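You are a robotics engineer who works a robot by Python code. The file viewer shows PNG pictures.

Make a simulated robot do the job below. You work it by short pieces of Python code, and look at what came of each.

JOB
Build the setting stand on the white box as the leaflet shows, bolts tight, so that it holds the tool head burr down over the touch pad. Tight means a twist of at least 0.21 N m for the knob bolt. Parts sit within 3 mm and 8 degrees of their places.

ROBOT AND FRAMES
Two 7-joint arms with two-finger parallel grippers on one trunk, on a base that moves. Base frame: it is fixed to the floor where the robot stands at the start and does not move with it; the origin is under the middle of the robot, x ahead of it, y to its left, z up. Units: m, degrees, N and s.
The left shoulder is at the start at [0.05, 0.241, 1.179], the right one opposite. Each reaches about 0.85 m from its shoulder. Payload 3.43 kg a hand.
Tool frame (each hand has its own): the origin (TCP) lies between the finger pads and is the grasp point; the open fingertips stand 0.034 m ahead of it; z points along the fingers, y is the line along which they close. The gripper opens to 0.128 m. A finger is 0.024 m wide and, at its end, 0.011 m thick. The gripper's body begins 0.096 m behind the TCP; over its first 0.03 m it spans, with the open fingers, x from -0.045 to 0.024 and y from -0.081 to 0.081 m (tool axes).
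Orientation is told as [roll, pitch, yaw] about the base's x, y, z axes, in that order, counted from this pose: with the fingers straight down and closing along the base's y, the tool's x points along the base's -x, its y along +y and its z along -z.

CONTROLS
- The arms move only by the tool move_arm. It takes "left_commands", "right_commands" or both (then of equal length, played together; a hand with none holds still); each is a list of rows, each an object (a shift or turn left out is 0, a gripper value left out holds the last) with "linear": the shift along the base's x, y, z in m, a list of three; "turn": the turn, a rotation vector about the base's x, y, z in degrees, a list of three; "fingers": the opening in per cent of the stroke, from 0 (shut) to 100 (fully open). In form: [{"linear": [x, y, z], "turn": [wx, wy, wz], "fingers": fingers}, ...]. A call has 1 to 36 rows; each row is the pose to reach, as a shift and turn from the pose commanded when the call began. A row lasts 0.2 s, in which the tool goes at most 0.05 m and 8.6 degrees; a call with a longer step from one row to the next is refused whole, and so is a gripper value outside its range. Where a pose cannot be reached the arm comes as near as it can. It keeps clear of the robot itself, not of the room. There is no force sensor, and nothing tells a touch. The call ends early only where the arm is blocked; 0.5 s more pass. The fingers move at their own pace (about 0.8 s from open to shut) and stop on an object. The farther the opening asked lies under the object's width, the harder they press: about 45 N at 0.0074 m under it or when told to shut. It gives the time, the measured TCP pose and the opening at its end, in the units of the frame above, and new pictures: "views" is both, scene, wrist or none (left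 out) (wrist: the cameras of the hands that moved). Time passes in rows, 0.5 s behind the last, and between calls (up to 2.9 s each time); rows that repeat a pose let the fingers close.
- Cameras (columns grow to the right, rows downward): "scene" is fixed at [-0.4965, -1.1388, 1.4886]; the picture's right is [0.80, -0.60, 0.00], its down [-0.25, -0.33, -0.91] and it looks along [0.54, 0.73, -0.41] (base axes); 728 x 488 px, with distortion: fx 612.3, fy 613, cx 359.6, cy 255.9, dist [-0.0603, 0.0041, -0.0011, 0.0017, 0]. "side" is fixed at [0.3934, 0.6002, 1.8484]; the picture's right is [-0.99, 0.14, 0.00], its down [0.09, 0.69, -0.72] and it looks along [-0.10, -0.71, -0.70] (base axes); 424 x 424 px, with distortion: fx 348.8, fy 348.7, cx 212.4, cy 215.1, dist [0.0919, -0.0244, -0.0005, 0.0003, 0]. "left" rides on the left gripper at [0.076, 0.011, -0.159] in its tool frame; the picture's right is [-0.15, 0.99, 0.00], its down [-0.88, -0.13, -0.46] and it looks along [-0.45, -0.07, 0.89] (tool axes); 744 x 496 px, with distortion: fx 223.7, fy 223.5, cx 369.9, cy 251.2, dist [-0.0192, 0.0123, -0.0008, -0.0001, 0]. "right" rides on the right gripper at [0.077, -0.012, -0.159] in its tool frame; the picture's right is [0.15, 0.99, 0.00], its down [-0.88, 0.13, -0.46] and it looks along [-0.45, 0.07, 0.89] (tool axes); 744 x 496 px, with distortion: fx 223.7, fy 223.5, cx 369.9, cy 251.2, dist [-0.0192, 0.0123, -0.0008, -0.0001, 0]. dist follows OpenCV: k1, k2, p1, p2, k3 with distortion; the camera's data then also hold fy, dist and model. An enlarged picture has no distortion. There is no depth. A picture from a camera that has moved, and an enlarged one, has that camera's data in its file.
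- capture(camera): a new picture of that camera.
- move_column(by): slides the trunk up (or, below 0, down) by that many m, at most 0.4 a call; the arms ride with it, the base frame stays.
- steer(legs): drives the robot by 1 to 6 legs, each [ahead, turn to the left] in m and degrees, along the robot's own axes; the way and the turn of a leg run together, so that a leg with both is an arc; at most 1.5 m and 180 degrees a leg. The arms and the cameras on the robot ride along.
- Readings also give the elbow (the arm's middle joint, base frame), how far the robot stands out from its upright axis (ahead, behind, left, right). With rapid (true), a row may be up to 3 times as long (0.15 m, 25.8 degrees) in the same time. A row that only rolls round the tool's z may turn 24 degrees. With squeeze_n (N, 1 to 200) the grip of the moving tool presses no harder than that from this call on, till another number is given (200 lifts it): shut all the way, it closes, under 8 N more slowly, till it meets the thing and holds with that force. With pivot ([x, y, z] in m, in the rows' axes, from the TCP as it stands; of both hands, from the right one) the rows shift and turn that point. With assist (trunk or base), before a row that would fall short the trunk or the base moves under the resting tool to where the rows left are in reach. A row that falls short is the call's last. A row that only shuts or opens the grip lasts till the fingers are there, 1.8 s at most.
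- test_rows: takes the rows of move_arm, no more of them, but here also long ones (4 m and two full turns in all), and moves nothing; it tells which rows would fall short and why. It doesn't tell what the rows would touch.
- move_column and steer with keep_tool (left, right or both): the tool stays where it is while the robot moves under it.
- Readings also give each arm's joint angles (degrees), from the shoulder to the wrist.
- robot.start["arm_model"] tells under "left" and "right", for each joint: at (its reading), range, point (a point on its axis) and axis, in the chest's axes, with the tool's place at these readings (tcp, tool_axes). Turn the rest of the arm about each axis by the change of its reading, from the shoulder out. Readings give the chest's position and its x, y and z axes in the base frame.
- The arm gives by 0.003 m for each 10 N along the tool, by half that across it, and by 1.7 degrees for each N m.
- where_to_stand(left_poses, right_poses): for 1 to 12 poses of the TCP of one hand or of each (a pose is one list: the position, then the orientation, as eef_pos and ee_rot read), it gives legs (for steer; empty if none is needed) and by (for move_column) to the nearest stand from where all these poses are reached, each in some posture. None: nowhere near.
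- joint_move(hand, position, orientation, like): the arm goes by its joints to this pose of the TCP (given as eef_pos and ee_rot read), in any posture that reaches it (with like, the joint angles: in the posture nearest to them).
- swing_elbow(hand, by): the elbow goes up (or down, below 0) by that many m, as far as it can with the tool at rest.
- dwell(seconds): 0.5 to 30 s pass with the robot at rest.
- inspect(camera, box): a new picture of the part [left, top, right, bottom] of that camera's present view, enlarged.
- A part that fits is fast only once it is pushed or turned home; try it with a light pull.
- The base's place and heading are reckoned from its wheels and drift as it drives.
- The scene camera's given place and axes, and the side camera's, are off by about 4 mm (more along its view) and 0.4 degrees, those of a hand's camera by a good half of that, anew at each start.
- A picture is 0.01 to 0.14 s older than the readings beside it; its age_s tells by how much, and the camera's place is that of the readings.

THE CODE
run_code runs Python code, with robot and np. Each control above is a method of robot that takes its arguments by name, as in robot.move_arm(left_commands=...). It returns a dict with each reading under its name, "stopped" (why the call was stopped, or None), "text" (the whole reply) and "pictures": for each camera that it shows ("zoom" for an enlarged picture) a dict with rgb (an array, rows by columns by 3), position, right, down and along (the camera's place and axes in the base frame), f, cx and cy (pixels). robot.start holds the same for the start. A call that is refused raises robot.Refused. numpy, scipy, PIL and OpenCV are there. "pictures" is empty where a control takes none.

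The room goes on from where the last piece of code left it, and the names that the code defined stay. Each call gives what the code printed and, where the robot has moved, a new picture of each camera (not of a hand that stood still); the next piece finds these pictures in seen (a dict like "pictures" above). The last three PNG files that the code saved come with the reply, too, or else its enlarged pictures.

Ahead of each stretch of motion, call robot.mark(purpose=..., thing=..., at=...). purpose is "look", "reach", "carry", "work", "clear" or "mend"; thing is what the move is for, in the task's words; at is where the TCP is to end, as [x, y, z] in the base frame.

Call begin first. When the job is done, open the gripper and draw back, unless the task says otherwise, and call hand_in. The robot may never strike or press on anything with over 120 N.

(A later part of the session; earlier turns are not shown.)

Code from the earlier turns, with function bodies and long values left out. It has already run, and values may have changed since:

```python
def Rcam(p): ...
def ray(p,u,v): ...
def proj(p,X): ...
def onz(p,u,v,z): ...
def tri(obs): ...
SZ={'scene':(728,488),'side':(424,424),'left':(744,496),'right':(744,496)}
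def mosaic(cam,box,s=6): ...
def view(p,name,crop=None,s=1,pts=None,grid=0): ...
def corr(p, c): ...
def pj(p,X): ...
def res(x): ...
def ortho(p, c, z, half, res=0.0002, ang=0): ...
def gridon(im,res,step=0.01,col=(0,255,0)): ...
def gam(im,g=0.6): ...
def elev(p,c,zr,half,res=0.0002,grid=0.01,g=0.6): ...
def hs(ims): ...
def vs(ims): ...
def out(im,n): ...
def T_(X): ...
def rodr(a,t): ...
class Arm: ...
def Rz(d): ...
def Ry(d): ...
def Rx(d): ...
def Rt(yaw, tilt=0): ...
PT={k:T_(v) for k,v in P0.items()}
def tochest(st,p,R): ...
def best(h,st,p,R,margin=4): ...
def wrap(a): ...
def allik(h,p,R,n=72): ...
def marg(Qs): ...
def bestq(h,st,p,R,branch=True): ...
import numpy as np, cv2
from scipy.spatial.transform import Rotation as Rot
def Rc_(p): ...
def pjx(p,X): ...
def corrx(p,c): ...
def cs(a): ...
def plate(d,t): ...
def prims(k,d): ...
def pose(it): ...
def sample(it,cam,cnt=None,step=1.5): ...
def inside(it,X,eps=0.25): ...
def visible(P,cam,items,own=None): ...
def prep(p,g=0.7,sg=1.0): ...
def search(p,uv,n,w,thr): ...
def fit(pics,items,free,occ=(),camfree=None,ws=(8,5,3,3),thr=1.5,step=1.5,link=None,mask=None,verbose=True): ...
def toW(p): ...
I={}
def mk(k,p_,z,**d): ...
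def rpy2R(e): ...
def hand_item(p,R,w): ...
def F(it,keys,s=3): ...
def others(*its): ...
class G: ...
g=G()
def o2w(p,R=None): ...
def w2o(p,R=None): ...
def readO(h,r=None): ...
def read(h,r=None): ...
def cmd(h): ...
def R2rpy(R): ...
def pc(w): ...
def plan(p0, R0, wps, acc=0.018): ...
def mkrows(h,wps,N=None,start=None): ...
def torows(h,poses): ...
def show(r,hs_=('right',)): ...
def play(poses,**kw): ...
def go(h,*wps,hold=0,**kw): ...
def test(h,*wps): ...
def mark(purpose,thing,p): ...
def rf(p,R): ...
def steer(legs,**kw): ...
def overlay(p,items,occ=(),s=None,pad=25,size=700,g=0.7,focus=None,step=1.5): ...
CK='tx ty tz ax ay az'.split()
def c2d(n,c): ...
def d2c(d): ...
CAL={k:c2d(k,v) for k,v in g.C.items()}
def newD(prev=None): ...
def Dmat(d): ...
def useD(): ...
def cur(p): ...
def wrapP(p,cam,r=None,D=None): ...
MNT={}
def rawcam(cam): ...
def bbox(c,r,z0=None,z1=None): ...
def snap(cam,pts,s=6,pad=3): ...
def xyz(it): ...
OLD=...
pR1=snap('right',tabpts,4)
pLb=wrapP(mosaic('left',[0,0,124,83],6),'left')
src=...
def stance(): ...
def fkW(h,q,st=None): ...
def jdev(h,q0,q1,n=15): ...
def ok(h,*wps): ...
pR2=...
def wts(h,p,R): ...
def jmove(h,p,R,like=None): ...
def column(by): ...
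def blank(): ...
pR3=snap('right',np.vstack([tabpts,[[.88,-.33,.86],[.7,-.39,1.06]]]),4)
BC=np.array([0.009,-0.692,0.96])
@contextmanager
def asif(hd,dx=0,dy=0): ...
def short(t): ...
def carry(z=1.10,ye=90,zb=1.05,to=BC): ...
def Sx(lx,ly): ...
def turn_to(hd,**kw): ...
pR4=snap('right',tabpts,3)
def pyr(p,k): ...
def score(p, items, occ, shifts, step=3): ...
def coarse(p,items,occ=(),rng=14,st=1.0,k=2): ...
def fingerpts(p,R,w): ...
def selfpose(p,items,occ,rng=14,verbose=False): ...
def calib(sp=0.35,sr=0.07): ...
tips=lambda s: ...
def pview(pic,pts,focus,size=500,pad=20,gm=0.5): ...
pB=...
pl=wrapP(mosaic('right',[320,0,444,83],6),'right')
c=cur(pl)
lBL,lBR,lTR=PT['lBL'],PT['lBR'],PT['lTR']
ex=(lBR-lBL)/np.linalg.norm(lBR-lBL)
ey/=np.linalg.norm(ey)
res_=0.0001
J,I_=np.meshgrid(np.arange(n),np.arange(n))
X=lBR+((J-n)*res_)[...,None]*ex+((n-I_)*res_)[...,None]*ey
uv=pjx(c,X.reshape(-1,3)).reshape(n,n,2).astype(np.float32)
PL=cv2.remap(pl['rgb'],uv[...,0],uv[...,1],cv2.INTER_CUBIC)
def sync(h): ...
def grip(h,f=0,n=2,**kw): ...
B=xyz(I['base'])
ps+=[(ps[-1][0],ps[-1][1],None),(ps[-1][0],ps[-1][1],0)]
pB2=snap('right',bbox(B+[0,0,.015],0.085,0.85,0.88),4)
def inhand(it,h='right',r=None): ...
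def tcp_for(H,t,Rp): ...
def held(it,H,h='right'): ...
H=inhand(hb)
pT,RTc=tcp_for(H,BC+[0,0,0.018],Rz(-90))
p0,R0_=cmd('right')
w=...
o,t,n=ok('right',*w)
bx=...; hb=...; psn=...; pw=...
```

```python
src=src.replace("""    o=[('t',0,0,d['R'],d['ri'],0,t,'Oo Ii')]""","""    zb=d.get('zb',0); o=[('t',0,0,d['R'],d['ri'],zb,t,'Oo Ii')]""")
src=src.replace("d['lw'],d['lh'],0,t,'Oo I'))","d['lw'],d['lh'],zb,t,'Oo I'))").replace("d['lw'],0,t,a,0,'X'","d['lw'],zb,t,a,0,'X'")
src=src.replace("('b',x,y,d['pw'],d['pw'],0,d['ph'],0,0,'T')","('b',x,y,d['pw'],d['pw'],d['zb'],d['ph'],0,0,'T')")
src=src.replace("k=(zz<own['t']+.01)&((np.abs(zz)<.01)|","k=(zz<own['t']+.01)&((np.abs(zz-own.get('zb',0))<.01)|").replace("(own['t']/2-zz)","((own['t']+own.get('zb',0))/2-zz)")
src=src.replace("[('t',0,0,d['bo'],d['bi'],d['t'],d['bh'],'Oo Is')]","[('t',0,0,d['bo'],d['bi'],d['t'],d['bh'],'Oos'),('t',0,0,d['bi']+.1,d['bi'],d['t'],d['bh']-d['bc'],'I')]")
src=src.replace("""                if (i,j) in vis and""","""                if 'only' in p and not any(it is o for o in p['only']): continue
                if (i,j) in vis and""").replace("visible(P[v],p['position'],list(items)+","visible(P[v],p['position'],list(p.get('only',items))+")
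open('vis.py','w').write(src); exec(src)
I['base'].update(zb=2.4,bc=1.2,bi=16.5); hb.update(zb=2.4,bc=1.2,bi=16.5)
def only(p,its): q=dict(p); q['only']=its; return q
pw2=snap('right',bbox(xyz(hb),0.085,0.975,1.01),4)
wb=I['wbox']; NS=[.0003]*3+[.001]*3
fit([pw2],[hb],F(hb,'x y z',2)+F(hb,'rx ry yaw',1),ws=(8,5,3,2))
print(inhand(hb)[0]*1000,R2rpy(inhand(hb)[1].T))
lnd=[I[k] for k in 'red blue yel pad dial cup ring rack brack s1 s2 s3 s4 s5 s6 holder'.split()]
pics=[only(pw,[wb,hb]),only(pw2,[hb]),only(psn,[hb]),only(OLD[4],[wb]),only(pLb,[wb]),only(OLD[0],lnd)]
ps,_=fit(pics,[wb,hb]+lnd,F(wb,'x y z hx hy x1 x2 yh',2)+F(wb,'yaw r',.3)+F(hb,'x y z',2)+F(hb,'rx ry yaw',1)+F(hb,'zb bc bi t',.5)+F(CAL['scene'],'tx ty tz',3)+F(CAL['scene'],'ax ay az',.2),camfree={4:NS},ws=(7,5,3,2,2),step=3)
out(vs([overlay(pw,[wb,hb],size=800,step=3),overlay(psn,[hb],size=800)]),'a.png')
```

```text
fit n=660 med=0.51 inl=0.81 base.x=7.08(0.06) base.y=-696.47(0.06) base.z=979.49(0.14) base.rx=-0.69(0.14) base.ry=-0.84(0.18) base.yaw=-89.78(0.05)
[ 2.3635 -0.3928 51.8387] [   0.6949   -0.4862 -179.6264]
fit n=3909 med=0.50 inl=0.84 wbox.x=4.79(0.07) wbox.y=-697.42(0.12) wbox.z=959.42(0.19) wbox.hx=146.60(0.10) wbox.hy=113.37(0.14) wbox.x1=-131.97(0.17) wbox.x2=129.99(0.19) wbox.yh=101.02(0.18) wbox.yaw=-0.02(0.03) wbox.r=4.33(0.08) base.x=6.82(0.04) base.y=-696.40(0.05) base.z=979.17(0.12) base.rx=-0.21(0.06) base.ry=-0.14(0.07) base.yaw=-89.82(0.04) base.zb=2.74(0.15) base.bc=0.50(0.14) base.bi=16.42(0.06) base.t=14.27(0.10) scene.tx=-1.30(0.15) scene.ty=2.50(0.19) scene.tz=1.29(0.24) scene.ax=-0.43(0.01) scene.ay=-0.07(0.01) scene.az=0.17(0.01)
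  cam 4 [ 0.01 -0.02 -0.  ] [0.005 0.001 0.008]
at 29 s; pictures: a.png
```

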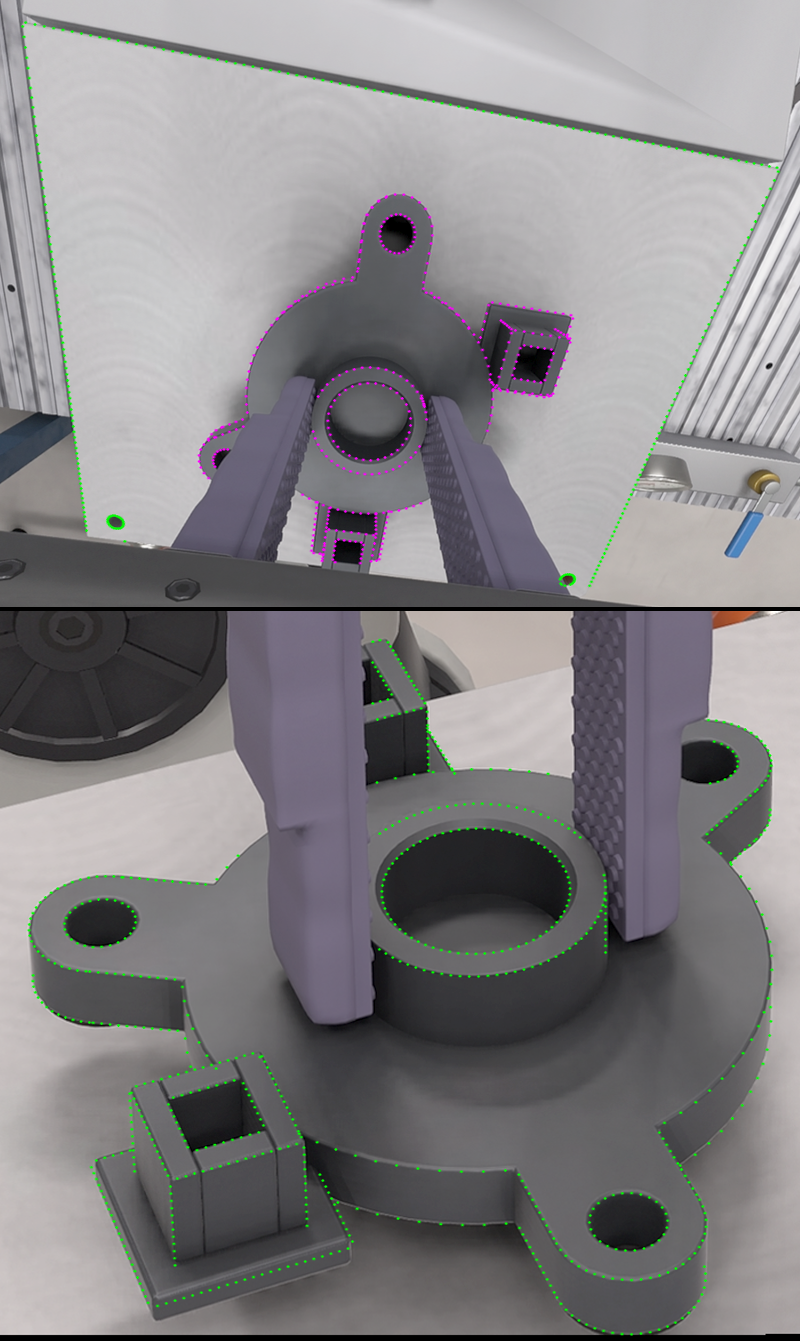

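```python
def tcp_from(p,h='right'):
    R=p['R0']@MNT[h][1].T; return p['pos0']-R@MNT[h][0],R
for nm,p in dict(R1=pR1,R2=pR2,R3=pR3,R4=pR4,B=pB,B2=pB2,w=pw,w2=pw2).items():
    t,R=tcp_from(p); print(nm,((t-p['tcp'][0][0])*1000).round(2),Rot.from_matrix(R@p['tcp'][0][1].T).as_rotvec(degrees=True).round(2))
r=robot.capture(camera='right'); print(r.keys(),r['text'])
t,R=tcp_from(pw2); print('settled - cmd',(t-g.cmd['right'][0])*1000,Rot.from_matrix(R@g.cmd['right'][1].T).as_rotvec(degrees=True))
blank()
```

```text
R1 [-1.04  2.54  0.17] [ 0.09 -0.08 -0.21]
R2 [ 0.75  1.43 -0.64] [ 0.02 -0.18 -0.09]
R3 [ 0.88 -0.93  0.46] [-0.06  0.06 -0.21]
R4 [ 1.94  0.26 -0.74] [ 0.07 -0.04 -0.22]
B [ 0.47 -2.15  0.89] [-0.08  0.06 -0.22]
B2 [ 0.1  -0.16  0.2 ] [-0.13  0.12 -0.28]
w [-1.59 -1.82 -0.22] [ 0.08  0.05 -0.35]
w2 [-1.59 -1.82 -0.22] [ 0.08  0.05 -0.35]
dict_keys(['stopped', 'text', 'taken', 'pictures']) taken
settled - cmd [-3.4657 -3.7313  1.1995] [ 0.12    0.0862 -0.0898]
at 29 s; pictures: none, as the robot has not moved
```

```python
dr=np.mean([Rot.from_matrix(p['tcp'][0][1].T@tcp_from(p)[1]).as_rotvec() for p in (pR1,pR2,pR3,pR4,pB,pB2,pw)],0)
Rm=Rot.from_rotvec(dr).as_matrix(); MNT['right']=(Rm@MNT['right'][0],Rm@MNT['right'][1]); print(MNT['right'][0],np.degrees(dr))
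g.fresh={}
def readO(h,r=None):
    if (r is None or r is g.last) and h in g.fresh and g.fresh[h][0] is g.last: return g.fresh[h][1]
    r=r or g.last; return np.array(r[h+'_eef_pos'],float),rpy2R(r[h+'_ee_rot'])
def snap(cam,pts,s=6,pad=3):
    uv=proj(rawcam(cam),pts); W,H_=SZ[cam]; a=np.clip(uv.min(0)-pad,0,[W-5,H_-5]); b=np.clip(uv.max(0)+pad,a+5,[W,H_])
    m=mosaic(cam,[a[0],a[1],b[0],b[1]],s)
    if cam in MNT: g.fresh[cam]=(g.last,tcp_from(dict(pos0=np.array(m['position']),R0=Rcam(m)),cam))
    return wrapP(m,cam)
g.fresh['right']=(g.last,tcp_from(pw2))
print('in hand',inhand(hb)[0]*1000)
def moved(it,t,Rp,h='right'):
    # commanded TCP pose that takes the measured part to (t,Rp)
    t0,R0=pose(it); M=Rp@R0.T; p,R=cmd(h); pa,_=read(h); return p+(np.array(t)+M@(pa-t0)-pa),M@R
BC=np.array([wb['x']+(wb['x1']+wb['x2'])/2+3.85,wb['y']+wb['yh']-97.2,wb['z']])/1000; print(BC)
pT,RTc=moved(hb,BC,Rz(-90+wb['yaw']))
mark('carry','base plate',pT)
go('right',dict(p=pT+[0,0,0.006],R=RTc,v=0.008,r=0.003),dict(p=pT-[0,0,0.0007],v=0.003))
Hh=inhand(hb) if False else None
hb.update(x=BC[0]*1000,y=BC[1]*1000,z=BC[2]*1000,rx=0,ry=0,yaw=-90)
pw2=snap('right',bbox(xyz(hb),0.085,0.96,0.99),4); psn=snap('scene',bbox(xyz(hb),0.085,0.96,0.99),6)
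fit([psn,pw2],[hb],F(hb,'x y z',2)+F(hb,'rx ry yaw',1),camfree={1:NS},ws=(8,5,3,2))
print('settled-cmd',(read('right')[0]-cmd('right')[0])*1000)
out(overlay(psn,[hb],size=700),'a.png')
```

```text
[ 0.0764 -0.0129 -0.158 ] [-0.1126 -0.0317  0.2182]
in hand [ 0.1761 -1.2186 51.9363]
[ 0.0077 -0.6936  0.9594]
t=30.0 stopped=None chest=[ 0.0982 -0.1248  1.227 ] base=[0.0976, -0.1229, -31.9]
  right [   8.6 -690.2 1012.1] [-0.14  0.11 90.6 ] w=45.7 | read-cmd [-0.24 -1.21  2.66] [-0.08 -0.09  0.46] q [87.4, 143.8, -85.5, 117.0, -86.9, 91.5, 45.2]
fit n=1266 med=0.49 inl=0.84 base.x=9.07(0.09) base.y=-691.73(0.21) base.z=958.44(0.20) base.rx=-0.10(0.06) base.ry=-0.23(0.06) base.yaw=-89.91(0.04)
  cam 1 [ 0.49 -0.3   0.21] [ 0.035  0.079 -0.021]
settled-cmd [-0.3239 -2.108   1.6264]
at 30 s; pictures: scene, right, side, a.png
```

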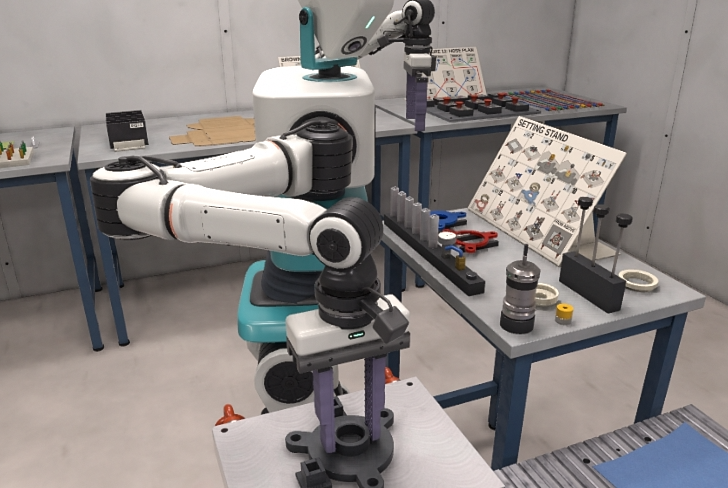

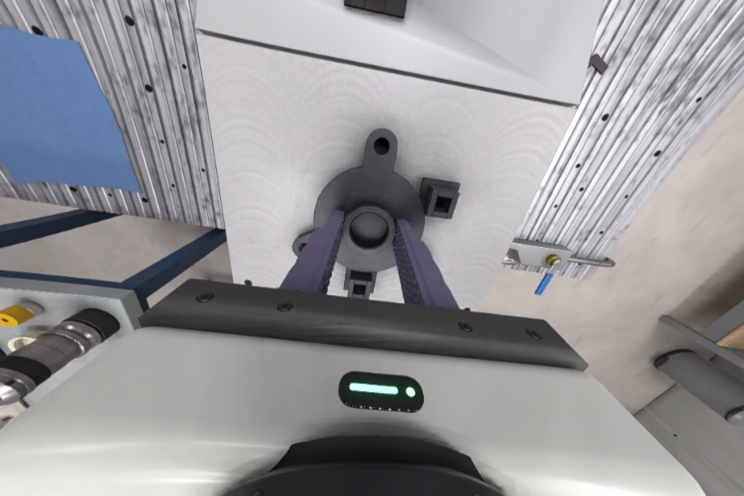

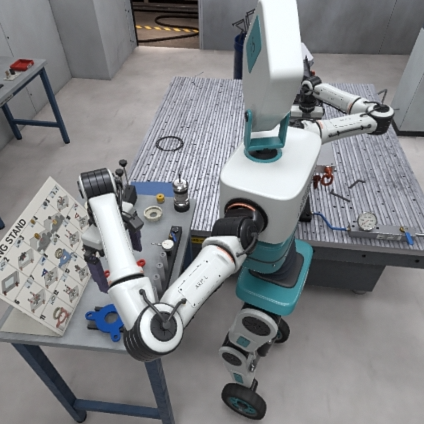

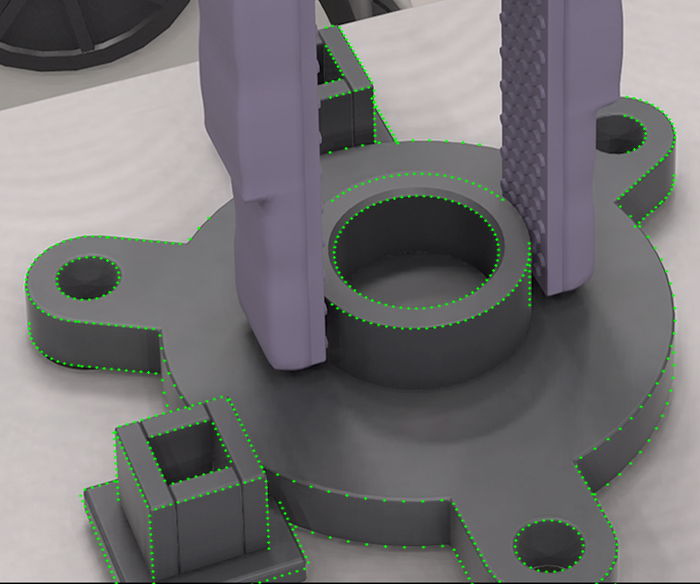

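```python
pwb=snap('right',bx,3)
ps,adj=fit([only(pwb,[wb,hb]),only(psn,[hb])],[wb,hb],F(hb,'x y z',3)+F(hb,'rx ry yaw',1),camfree={0:[.003]*3+[.005]*3},ws=(8,5,3,2,2),step=2)
ps2,adj=fit([only(pw,[wb])],[wb],[],occ=[dict(hb,z=979.2,y=-696.4,x=6.8)],camfree={0:[.003]*3+[.005]*3},ws=(5,3,2,2),step=2)
print([ (p['age_s'] if 'age_s' in p else None) for p in (pw,pw2,psn)])
c=ps[0]; c.pop('cam')
out(overlay(c,[wb,hb],size=1100,step=3),'a.png')
```

```text
fit n=1281 med=0.41 inl=0.90 base.x=8.71(0.06) base.y=-692.70(0.10) base.z=959.28(0.11) base.rx=-0.16(0.06) base.ry=-0.13(0.07) base.yaw=-89.87(0.04)
  cam 0 [ 1.78 -1.56 -0.38] [-0.156 -0.118 -0.043]
fit n=307 med=0.10 inl=0.98 
  cam 0 [-0.02 -0.08 -0.02] [-0.019  0.006 -0.005]
[None, None, None]
at 30 s; pictures: a.png
```

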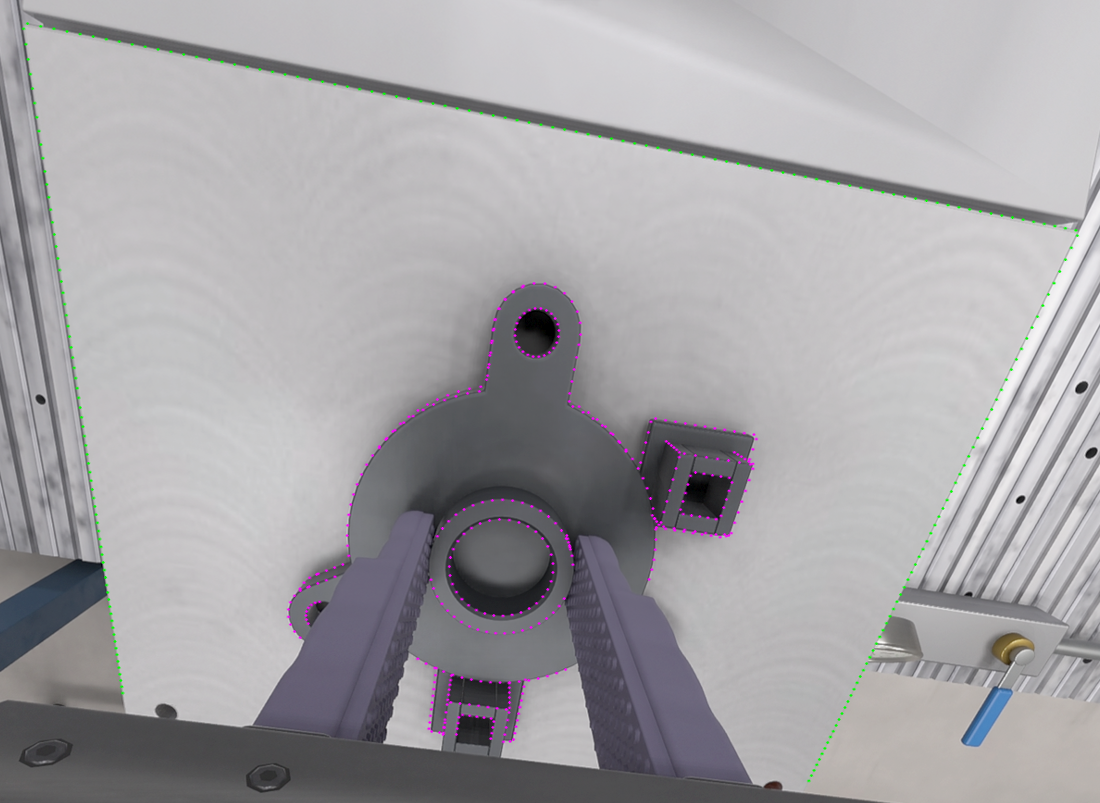

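```python
S={'base':hb}
I['yel'].update(z=850.2)
Y=xyz(I['yel'])
p0,R0_=cmd('right')
mark('clear','base plate',p0+[0,0,0.05])
play({'right':[(p0,R0_,pc(0.058))]})
sync('right'); p0,R0_=cmd('right')
mark('reach','yellow sensor body',[Y[0],Y[1],0.903])
w=[dict(p=p0+[0,0,0.07],r=0.04,v=0.035),dict(p=[0.35,-0.56,1.10],R=Rt(115),r=0.15,f=pc(0.05)),dict(p=[Y[0],Y[1]-0.01,1.07],R=Rt(135),r=0.06),dict(p=[Y[0],Y[1],0.97],r=0.03),dict(p=[Y[0],Y[1],0.93],v=0.025)]
o,t,n=ok('right',*w); print(t,n)
if o:
    go('right',*w)
    def ylook():
        p=snap('right',bbox(Y+[0,0,.015],0.03),6); y=dict(I['yel']); fit([p],[y],F(y,'x y',3),ws=(14,8,4,2)); print('settled-cmd',(read('right')[0]-cmd('right')[0])*1000,'rel',xyz(y)*1000-read('right')[0]*1000); return p,y
    p1,y1=ylook()
    r=robot.dwell(seconds=0.8); g.last=r; show(r)
    p2,y2=ylook()
    out(hs([overlay(p1,[y1],size=400),overlay(p2,[y2],size=400)]),'a.png')
```

```text
t=31.4 stopped=None chest=[ 0.0972 -0.1238  1.226 ] base=[0.0976, -0.1229, -31.9]
  right [  10.3 -689.2 1011.3] [-0.14  0.11 90.6 ] w=57.8 | read-cmd [ 1.46 -0.17  1.86] [-0.08 -0.09  0.46] q [87.4, 143.7, -85.7, 117.0, -86.9, 91.3, 45.2]
every row is in reach 21
t=36.1 stopped=None chest=[ 0.0971 -0.124   1.2244] base=[0.0976, -0.1229, -31.9]
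  right [ 579.2 -394.5  930.1] [  0.08   0.04 134.4 ] w=49.9 | read-cmd [-1.66  0.18  0.06] [-0.08  0.03 -0.6 ] q [81.3, 27.7, -87.4, 81.2, -97.5, 87.5, 81.3]
fit n=179 med=0.83 inl=0.61 yel.x=580.51(0.07) yel.y=-395.34(0.06)
settled-cmd [-1.3429 -2.0075  0.7219] rel [  0.9728   1.3881 -80.5219]
t=36.9 stopped=None chest=[ 0.0971 -0.124   1.2244] base=[0.0976, -0.1229, -31.9]
  right [ 579.5 -394.8  930.3] [  0.08   0.04 134.4 ] w=49.9 | read-cmd [-1.39 -0.07  0.26] [-0.08  0.03 -0.6 ] q [81.3, 27.7, -87.3, 81.2, -97.5, 87.5, 81.3]
fit n=177 med=0.87 inl=0.66 yel.x=580.52(0.06) yel.y=-395.33(0.06)
settled-cmd [-1.0396 -2.3358  0.9263] rel [  0.6715   1.7289 -80.7263]
at 37 s; pictures: scene, right, side, a.png
```

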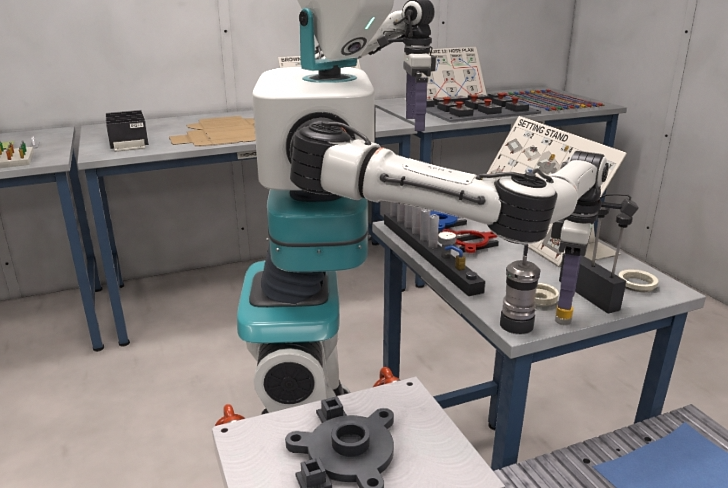

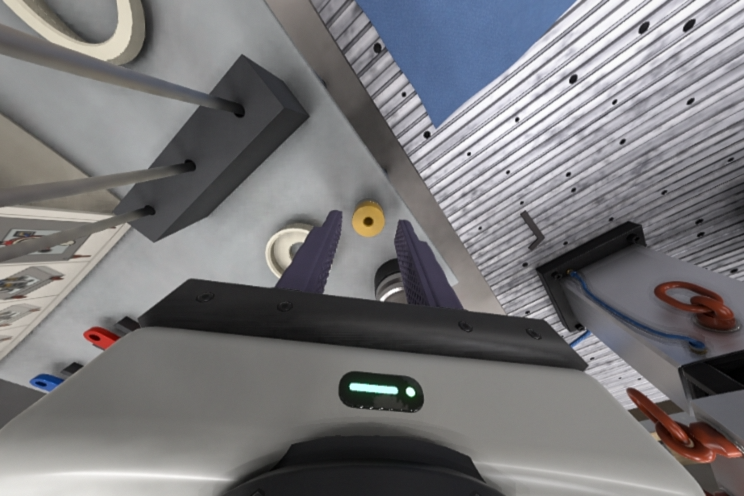

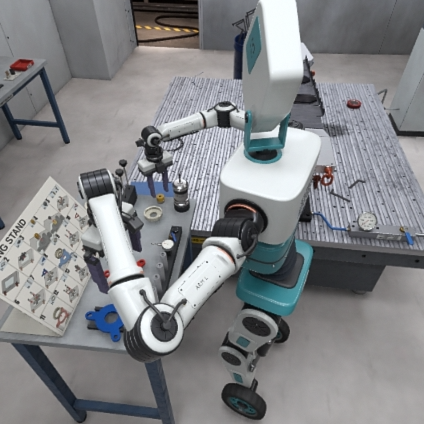

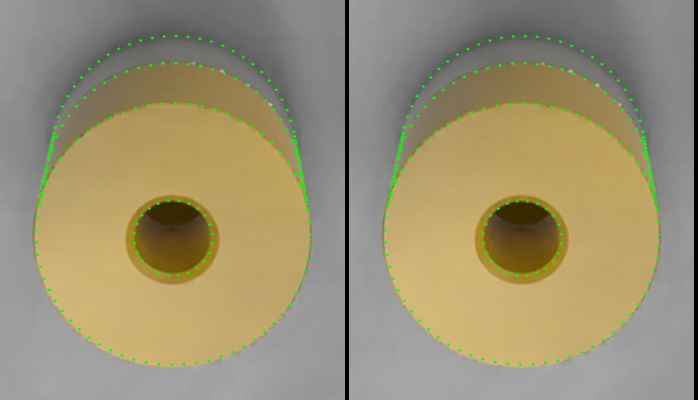

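```python
MNT['right']=(np.array([0.0767,-0.0117,-0.159]),MNT['right'][1]); MNT['left']=(np.array([0.0762,0.0113,-0.159]),MNT['left'][1])
g.fresh['right']=(g.last,tcp_from(p2))
def resync(h='right'):
    # take the settled pose of the last hand picture as the pose commanded
    assert g.fresh[h][0] is g.last; g.cmd[h]=g.fresh[h][1]
def pick(p,R,h='right',v=0.012,f=0,**kw):
    resync(h); p=np.array(p,float); p0,_=cmd(h)
    ps=mkrows(h,[dict(p=[p[0],p[1],p0[2]-0.35*(p0[2]-p[2])],R=R,v=v,r=0.005),dict(p=p,v=v*0.8)])
    ps+=[(ps[-1][0],ps[-1][1],None),(ps[-1][0],ps[-1][1],f)]
    return play({h:ps},**kw)
src=src.replace("if k=='yel': return [('t',0,0,d['R'],d['ri'],d['m'],d['h'],'OoIs')","if k=='yel': return [('t',0,0,d['ri']+.9,d['ri']+.8,d['m'],d['h'],'I'),('t',0,0,d['R'],d['ri'],d['m'],d['h'],'Oos')"); open('vis.py','w').write(src); exec(src)
I['yel'].update(R=15.95,ri=4.5)
y2=dict(I['yel']); fit([p2],[y2],F(y2,'x y',3)+F(y2,'R ri',.3),ws=(8,4,2))
mark('reach','yellow sensor body',[y2['x']/1000,y2['y']/1000,0.903])
pick([y2['x']/1000,y2['y']/1000,0.9032],Rt(135))
pg=snap('right',bbox(Y+[0,0,.015],0.03),6); hy=dict(y2); fit([pg],[hy],F(hy,'x y',3)+F(hy,'z',1),ws=(10,6,4,2))
H=inhand(hy); print(H[0]*1000)
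# the stand's base as it stands now, from the scene camera
psn=snap('scene',bbox(xyz(hb),0.085,0.96,0.99),6); hb.update(rx=0,ry=0,z=959.4); fit([psn],[hb],F(hb,'x y yaw',2),ws=(6,3,2))
tY=xyz(hb)+[0,0,0.0297+0.006]
pT=tY-Rt(90)@H[0]; p0,R0_=cmd('right')
mark('carry','yellow sensor body',pT-[0,0,0.021])
w=[dict(p=p0+[0,0,0.03],v=0.02,r=0.02),dict(p=[p0[0],p0[1]-0.02,1.05],r=0.05),dict(p=[0.35,-0.58,1.10],R=Rt(115),r=0.15),dict(p=[pT[0],pT[1],1.10],R=Rt(90),r=0.04),dict(p=pT,v=0.015)]
o,t,n=ok('right',*w); print(t,n)
if o:
    go('right',*w,hold=1)
    pw2=snap('right',bbox(xyz(hb),0.085,0.96,1.0),4); hy=held(hy,H); psn=snap('scene',bbox(xyz(hb),0.06,0.96,1.03),6)
    ps,_=fit([psn,pw2],[hb,hy],F(hy,'x y z',3)+F(hy,'rx ry',.5),camfree={1:[.001]*3+[.002]*3},ws=(12,7,4,2,2))
    for c in ps: c.pop('cam')
    out(hs([overlay(c,[hy,hb],size=600,focus=bbox(xyz(hy),0.035)) for c in ps]),'a.png')
```

```text
fit n=176 med=0.40 inl=0.89 yel.x=580.39(0.05) yel.y=-395.17(0.05) yel.R=15.99(0.04) yel.ri=4.58(0.07)
t=38.9 stopped=None chest=[ 0.0971 -0.124   1.2244] base=[0.0976, -0.1229, -31.9]
  right [ 579.6 -395.3  903.5] [  0.08   0.04 134.8 ] w=31.3 | read-cmd [-0.76 -0.11  0.26] [-0.08  0.03 -0.2 ] q [78.9, 27.1, -88.4, 79.9, -99.2, 84.9, 80.4]
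fit n=123 med=0.32 inl=0.92 yel.x=581.02(0.15) yel.y=-395.36(0.11) yel.z=850.41(0.44)
[-0.1309  0.0595 52.48  ]
fit n=788 med=0.63 inl=0.88 base.x=8.54(0.03) base.y=-693.00(0.04) base.yaw=-89.80(0.03)
every row is in reach 21
t=43.5 stopped=None chest=[ 0.0976 -0.1257  1.2296] base=[0.0976, -0.1229, -31.9]
  right [   8.  -693.9 1047. ] [ 0.26  0.11 90.3 ] w=31.3 | read-cmd [-0.64 -0.74 -0.56] [-0.11  0.26  0.3 ] q [81.9, 143.5, -79.0, 115.1, -81.7, 92.8, 44.4]
fit n=1514 med=0.56 inl=0.84 yel.x=6.50(0.11) yel.y=-696.17(0.17) yel.z=993.88(0.17) yel.rx=-0.03(0.26) yel.ry=0.03(0.24)
  cam 1 [ 0.31 -0.37  0.07] [-0.006  0.102 -0.07 ]
at 44 s; pictures: scene, right, side, a.png
```

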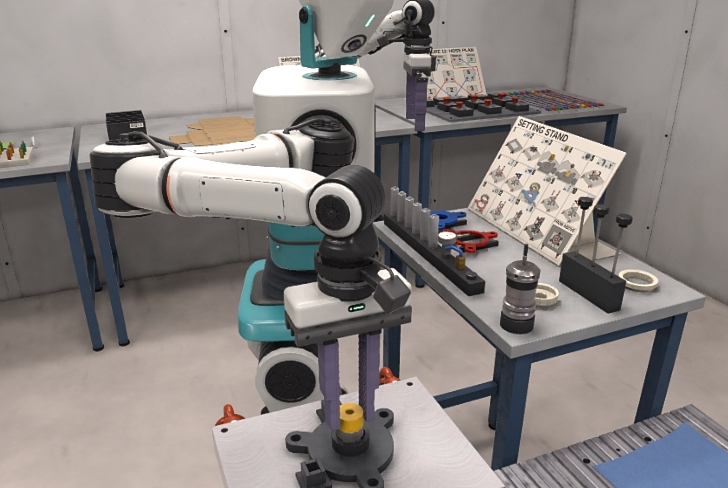

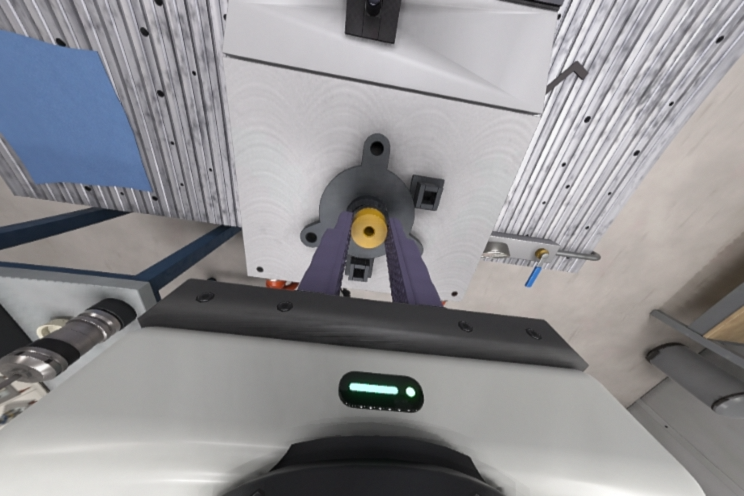

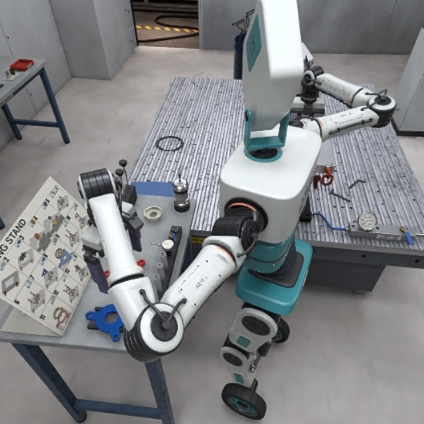

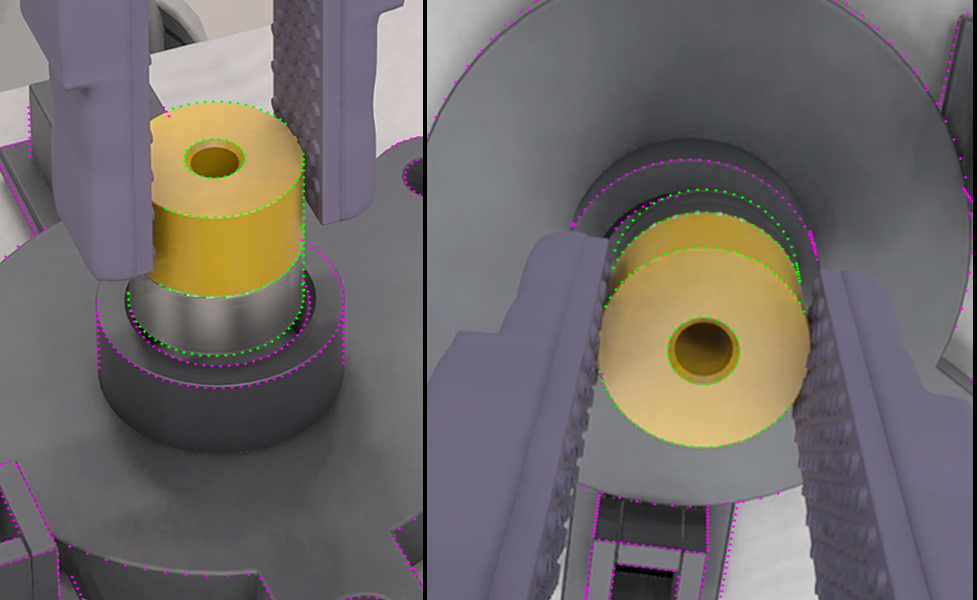

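```python
CF=[.001]*3+[.002]*3
def shift(it,t,Rp=None,h='right',v=0.004,hold=0,lead=True):
    Rp=pose(it)[1] if Rp is None else Rp
    pT,RTc=moved(it,t,Rp,h); p0,_=cmd(h)
    w=[dict(p=pT,R=RTc,v=v)]
    if lead and p0[2]-pT[2]>0.006: w=[dict(p=[pT[0],pT[1],pT[2]+0.4*(p0[2]-pT[2])],R=RTc,v=v,r=0.002)]+w
    go(h,*w,hold=hold)
    z=Rp[:,2]; it.update(x=t[0]*1000,y=t[1]*1000,z=t[2]*1000)
    ax=np.cross([0,0,1.],z); s=np.linalg.norm(ax); rv=ax/max(s,1e-12)*np.arctan2(s,z[2]); Y_=Rot.from_rotvec(rv).as_matrix().T@Rp
    it.update(rx=np.degrees(rv[0]),ry=np.degrees(rv[1]),yaw=np.degrees(np.arctan2(Y_[1,0],Y_[0,0])))
def look(it,refs,free,rw=0.085,rs=0.06,zr=None,ws=(10,6,3,2,2),sw=4,size=520,fr=0.035,occ=(),extra=()):
    c=xyz(S['base']); zr=zr or (0.96,it['z']/1000+0.04); t=xyz(it)
    pw_=snap('right',np.vstack([bbox(c,rw,zr[0],zr[0]+0.03),bbox(t,0.02,t[2]-0.01,zr[1])]),sw)
    ps_=snap('scene',np.vstack([bbox(c,rs,zr[0],zr[0]+0.03),bbox(t,0.02,t[2]-0.01,zr[1])]),6)
    ps,_=fit([ps_,pw_],list(refs)+[it],free+list(extra),occ=occ,camfree={1:CF},ws=ws)
    for c_ in ps: c_.pop('cam')
    g.ps=ps; g.raw=(ps_,pw_)
    out(hs([overlay(c_,[it]+list(refs),occ=occ,size=size,focus=bbox(t,fr)) for c_ in ps]),'a.png')
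shift(hy,xyz(hb)+[0,0,0.0297+0.0015],np.eye(3))
look(hy,[hb],F(hy,'x y z',2))
```

```text
t=57.4 stopped=None chest=[ 0.0981 -0.1242  1.2273] base=[0.0976, -0.1229, -31.9]
  right [  10.2 -688.3 1043.3] [  0.18  -0.16 134.8 ] w=31.3 | read-cmd [ 0.11  1.47 -0.98] [-0.05  0.25  0.05] q [83.9, 143.5, -79.2, 116.2, -82.6, 94.5, 0.8]
fit n=1367 med=0.52 inl=0.82 yel.x=7.45(0.10) yel.y=-693.49(0.21) yel.z=993.46(0.23)
  cam 1 [ 1.84  0.44 -0.01] [-0.036  0.137 -0.044]
at 57 s; pictures: scene, right, side, a.png
```

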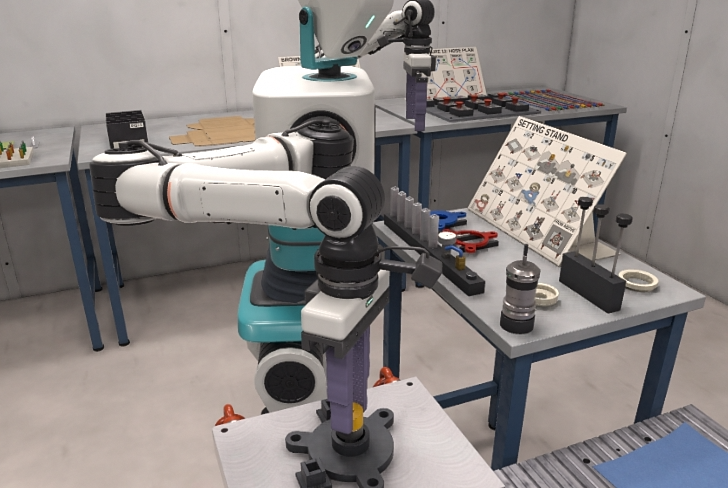

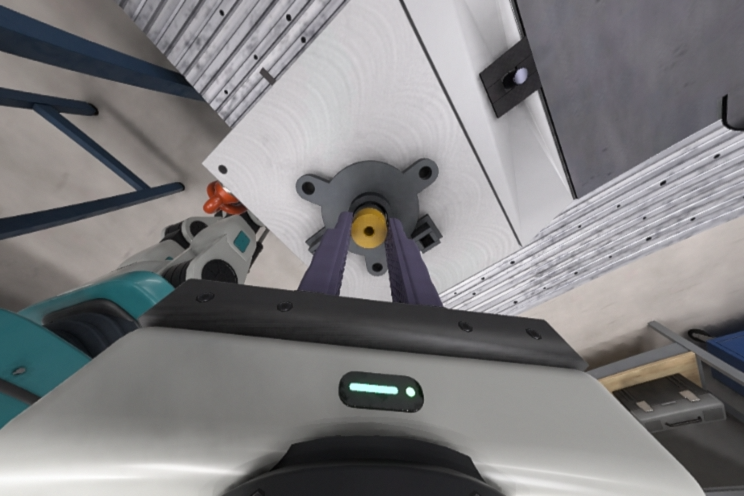

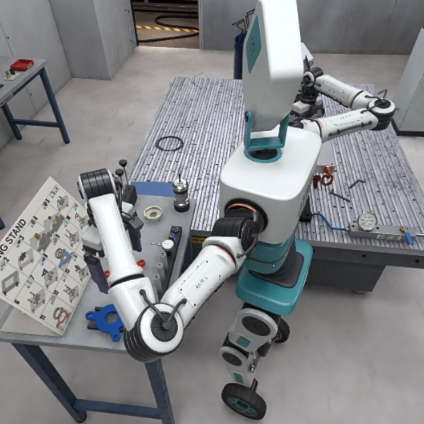

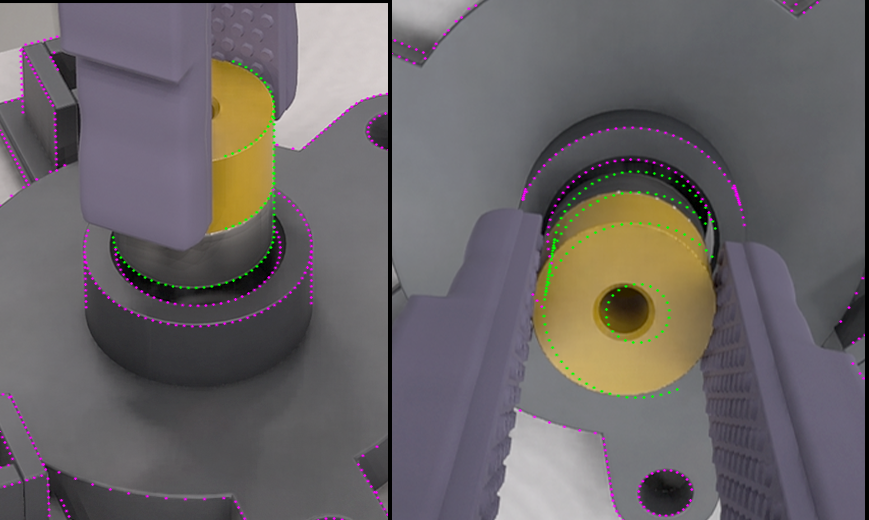

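```python
def setpose(it,t,Rp):
    z=Rp[:,2]; ax=np.cross([0,0,1.],z); s=np.linalg.norm(ax); rv=ax/max(s,1e-12)*np.arctan2(s,z[2]); Y_=Rot.from_rotvec(rv).as_matrix().T@Rp
    it.update(x=t[0]*1000,y=t[1]*1000,z=t[2]*1000,rx=np.degrees(rv[0]),ry=np.degrees(rv[1]),yaw=np.degrees(np.arctan2(Y_[1,0],Y_[0,0])))
def upright(it): return Rz(it.get('yaw',0))
def camrel(it,pic):
    c=cur(pic); R=Rc_(c); t,Rp=pose(it); return R.T@(t-c['position']),R.T@Rp
def fromcam(Hc,pic):
    c=cur(pic); R=Rc_(c); return c['position']+R@Hc[0],R@Hc[1]
def look(it,refs,rw=0.085,rs=0.06,up=0.04,dn=0.01,ws=(14,8,4,2,2),sw=4,size=480,fr=0.035,fo=0,occ=(),extra=(),slip=(.3,.3,.3,.3,.3,.01),h='right',pics=None,z0=0.96,rp=0.02,cf=(1.2,.1),name='a.png'):
    c=xyz(S['base'])
    if pics is None:
        t=held(it,g.H)['x']/1000,held(it,g.H)['y']/1000,held(it,g.H)['z']/1000
        pw_=snap(h,np.vstack([bbox(c,rw,z0,z0+0.03),bbox(t,rp,t[2]-dn,t[2]+up)]),sw)
        ps_=snap('scene',np.vstack([bbox(c,rs,z0,z0+0.03),bbox(t,rp,t[2]-dn,t[2]+up)]),6)
    else: ps_,pw_=pics
    A=dict(k='cal',n='cam',**{k:0 for k in CK}); SL=dict(k='cal',n='slip',x=0,y=0,z=0,rx=0,ry=0,yaw=0)
    def link():
        pw_['adj']=d2c(A); t,Rp=fromcam(g.Hc,pw_); M=Rot.from_rotvec(np.radians([SL['rx'],SL['ry'],SL['yaw']])).as_matrix(); pv=t+Rp@g.piv
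        setpose(it,pv+M@(t-pv)+xyz(SL),M@Rp)
    link()
    fit([ps_,pw_],list(refs)+[it],F(A,'tx ty tz',cf[0])+F(A,'ax ay az',cf[1])+[(SL,k,s) for k,s in zip('x y z rx ry yaw'.split(),slip)]+list(extra),occ=occ,link=link,ws=ws)
    g.Hc=camrel(it,pw_); g.raw=(ps_,pw_)
    print('  part',(xyz(it)*1000).round(2),'rx ry yaw',np.round([it['rx'],it['ry'],it['yaw']],2))
    out(hs([overlay(c_,[it]+list(refs),occ=occ,size=size,focus=bbox(xyz(it)+[0,0,fo],fr)) for c_ in (ps_,pw_)]),name)
def hold_(it,pic,h='right'):
    g.H=inhand(it,h); g.Hc=camrel(it,pic); t,Rp=pose(it); g.piv=Rp.T@(read(h)[0]+read(h)[1][:,2]*0.028-t)
# in-hand pose from the picture taken at the grasp
hy0=dict(hy,x=581.02,y=-395.36,z=850.41,rx=0,ry=0,yaw=0); g.Hc=camrel(hy0,pg); g.H=H; g.piv=np.array([0,0,0.025])
look(hy,[hb],pics=g.raw)
```

```text
fit n=1452 med=0.49 inl=0.86 cam.tx=1.97(0.36) cam.ty=0.56(0.30) cam.tz=-0.20(0.15) cam.ax=-0.02(0.07) cam.ay=0.10(0.08) cam.az=-0.07(0.04) slip.x=0.18(0.07) slip.y=-0.10(0.08) slip.z=0.19(0.17) slip.rx=-0.01(0.22) slip.ry=-0.09(0.20) slip.yaw=-0.00(0.01)
  part [   8.22 -691.2   991.2 ] rx ry yaw [ 0.1   0.2  -0.21]
at 57 s; pictures: a.png
```

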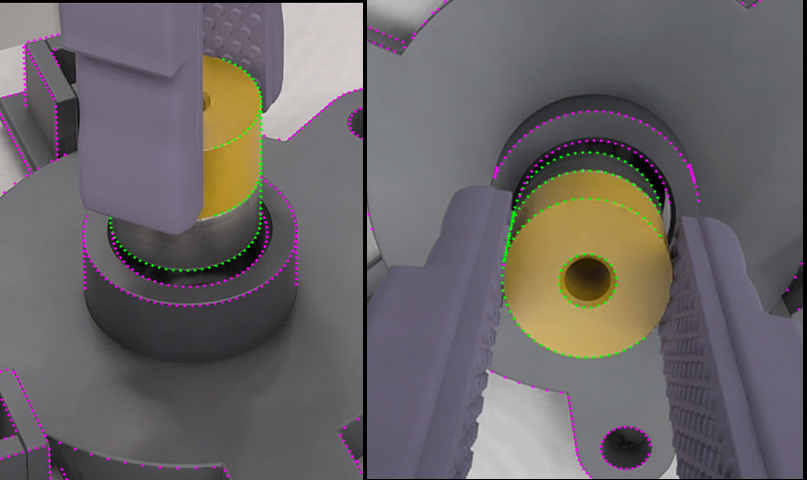

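```python
def shift(it,t,Rp=None,h='right',v=0.004,hold=0):
    t=np.array(t,float); Rp=pose(it)[1] if Rp is None else Rp
    assert Rot.from_matrix(Rp@pose(it)[1].T).magnitude()<np.radians(5)
    pT,RTc=moved(it,t,Rp,h); go(h,dict(p=pT,R=RTc,v=v),hold=hold); setpose(it,t,Rp)
shift(hy,xyz(hb)+[0,0,0.0297+0.0008])
look(hy,[hb])
```

```text
t=57.8 stopped=None chest=[ 0.0981 -0.1243  1.2273] base=[0.0976, -0.1229, -31.9]
  right [   9.  -690.9 1042.1] [  0.18  -0.16 134.6 ] w=31.3 | read-cmd [-1.39  0.6  -0.89] [-0.05  0.25 -0.15] q [83.9, 143.2, -79.5, 115.9, -82.8, 94.2, 0.8]
fit n=1458 med=0.49 inl=0.85 cam.tx=1.67(0.36) cam.ty=-0.98(0.30) cam.tz=-0.06(0.14) cam.ax=0.01(0.07) cam.ay=0.09(0.08) cam.az=-0.07(0.04) slip.x=0.04(0.07) slip.y=-0.05(0.08) slip.z=0.13(0.17) slip.rx=-0.00(0.21) slip.ry=-0.11(0.21) slip.yaw=-0.00(0.01)
  part [   8.91 -692.82  989.7 ] rx ry yaw [ 0.1   0.08 -0.13]
at 58 s; pictures: scene, side, a.png
```

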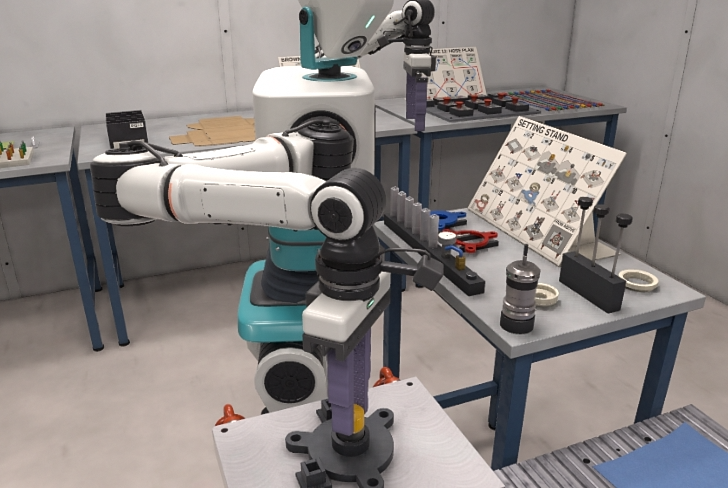

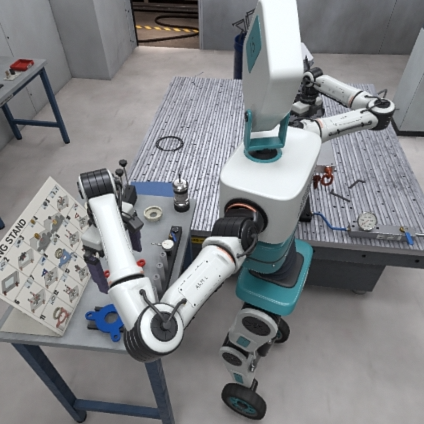

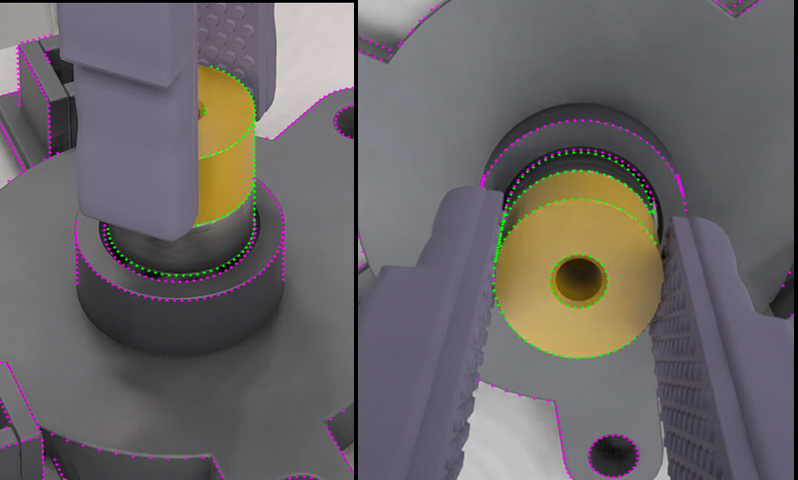

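```python
def push(it,t,over=0.004,v=0.004,h='right'):
    t=np.array(t,float); pT,RTc=moved(it,t,pose(it)[1],h); p0,_=cmd(h)
    go(h,dict(p=[pT[0],pT[1],p0[2]-0.0012],v=0.002,r=0.0005),dict(p=pT,v=v,r=0.001),dict(p=pT-[0,0,over],v=0.002)); setpose(it,t,pose(it)[1]); g.seat=pT
mark('work','yellow sensor body',cmd('right')[0]-[0,0,0.016])
push(hy,xyz(hb)+[0,0,0.0143])
look(hy,[hb],slip=(.3,.3,1,.3,.3,.01),extra=F(hb,'x y',1)+F(hb,'yaw',.5))
```

```text
t=59.5 stopped=None chest=[ 0.0976 -0.123   1.2286] base=[0.0976, -0.1229, -31.9]
  right [   9.3 -691.4 1026. ] [  0.28  -0.16 134.8 ] w=31.3 | read-cmd [-0.69  0.34  3.02] [-0.12  0.32  0.05] q [85.7, 143.1, -83.0, 116.1, -85.2, 92.7, 0.9]
fit n=1276 med=0.47 inl=0.84 cam.tx=0.92(0.35) cam.ty=0.15(0.29) cam.tz=-0.22(0.14) cam.ax=-0.03(0.07) cam.ay=0.04(0.08) cam.az=-0.02(0.05) slip.x=-0.01(0.07) slip.y=0.03(0.09) slip.z=0.03(0.21) slip.rx=0.08(0.24) slip.ry=-0.01(0.24) slip.yaw=-0.00(0.01) base.x=8.56(0.04) base.y=-692.96(0.05) base.yaw=-89.79(0.03)
  part [   8.43 -693.32  974.38] rx ry yaw [ 0.08  0.13 -0.12]
at 59 s; pictures: scene, right, side, a.png
```

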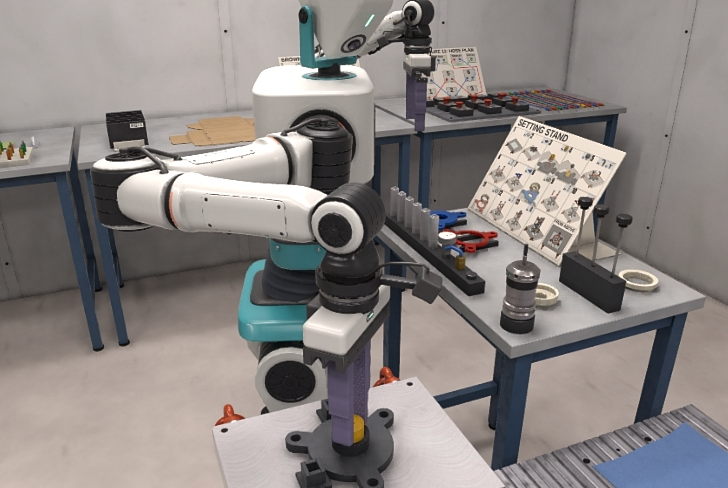

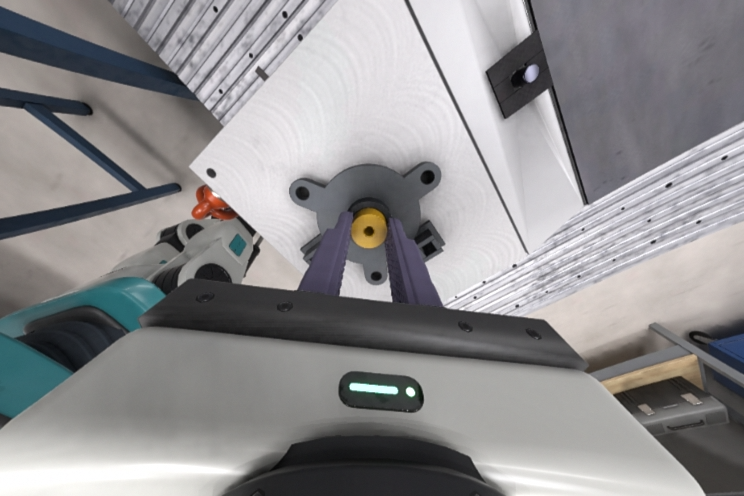

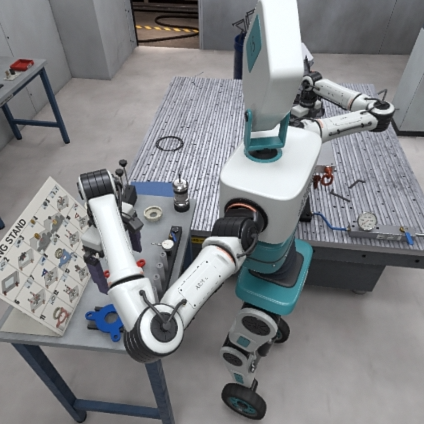

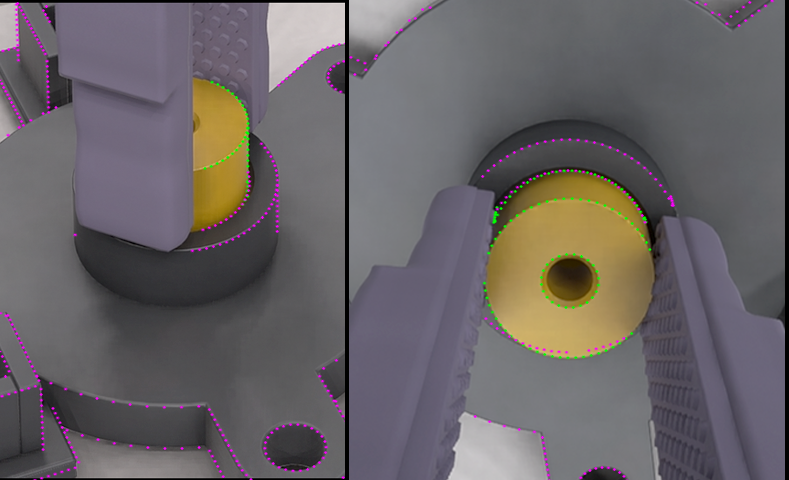

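```python
p0,R0_=cmd('right')
mark('work','yellow sensor body',p0+[0,0,0.007])
go('right',dict(p=p0+[0,0,0.007],v=0.003))
hb2=dict(hb)
look(hy,[hb2],slip=(.3,.3,.5,.3,.3,.01),extra=F(hb2,'x y z',2)+F(hb2,'yaw rx ry',.5))
```

```text
t=60.3 stopped=None chest=[ 0.0974 -0.1251  1.2297] base=[0.0976, -0.1229, -31.9]
  right [   9.3 -691.4 1028.3] [  0.18  -0.26 134.8 ] w=31.3 | read-cmd [-0.69  0.34 -1.68] [0.02 0.32 0.05] q [85.4, 143.2, -82.3, 116.2, -84.6, 93.0, 0.8]
fit n=1327 med=0.47 inl=0.84 cam.tx=1.67(0.49) cam.ty=-0.47(0.31) cam.tz=0.70(0.41) cam.ax=0.01(0.08) cam.ay=0.05(0.08) cam.az=0.01(0.05) slip.x=0.01(0.07) slip.y=-0.04(0.08) slip.z=0.01(0.19) slip.rx=-0.02(0.23) slip.ry=-0.07(0.24) slip.yaw=-0.00(0.01) base.x=8.88(0.15) base.y=-692.15(0.40) base.z=958.66(0.37) base.yaw=-89.82(0.04) base.rx=-0.03(0.06) base.ry=-0.08(0.06)
  part [   8.89 -692.52  976.32] rx ry yaw [ 0.16  0.11 -0.12]
at 60 s; pictures: scene, side, a.png
```

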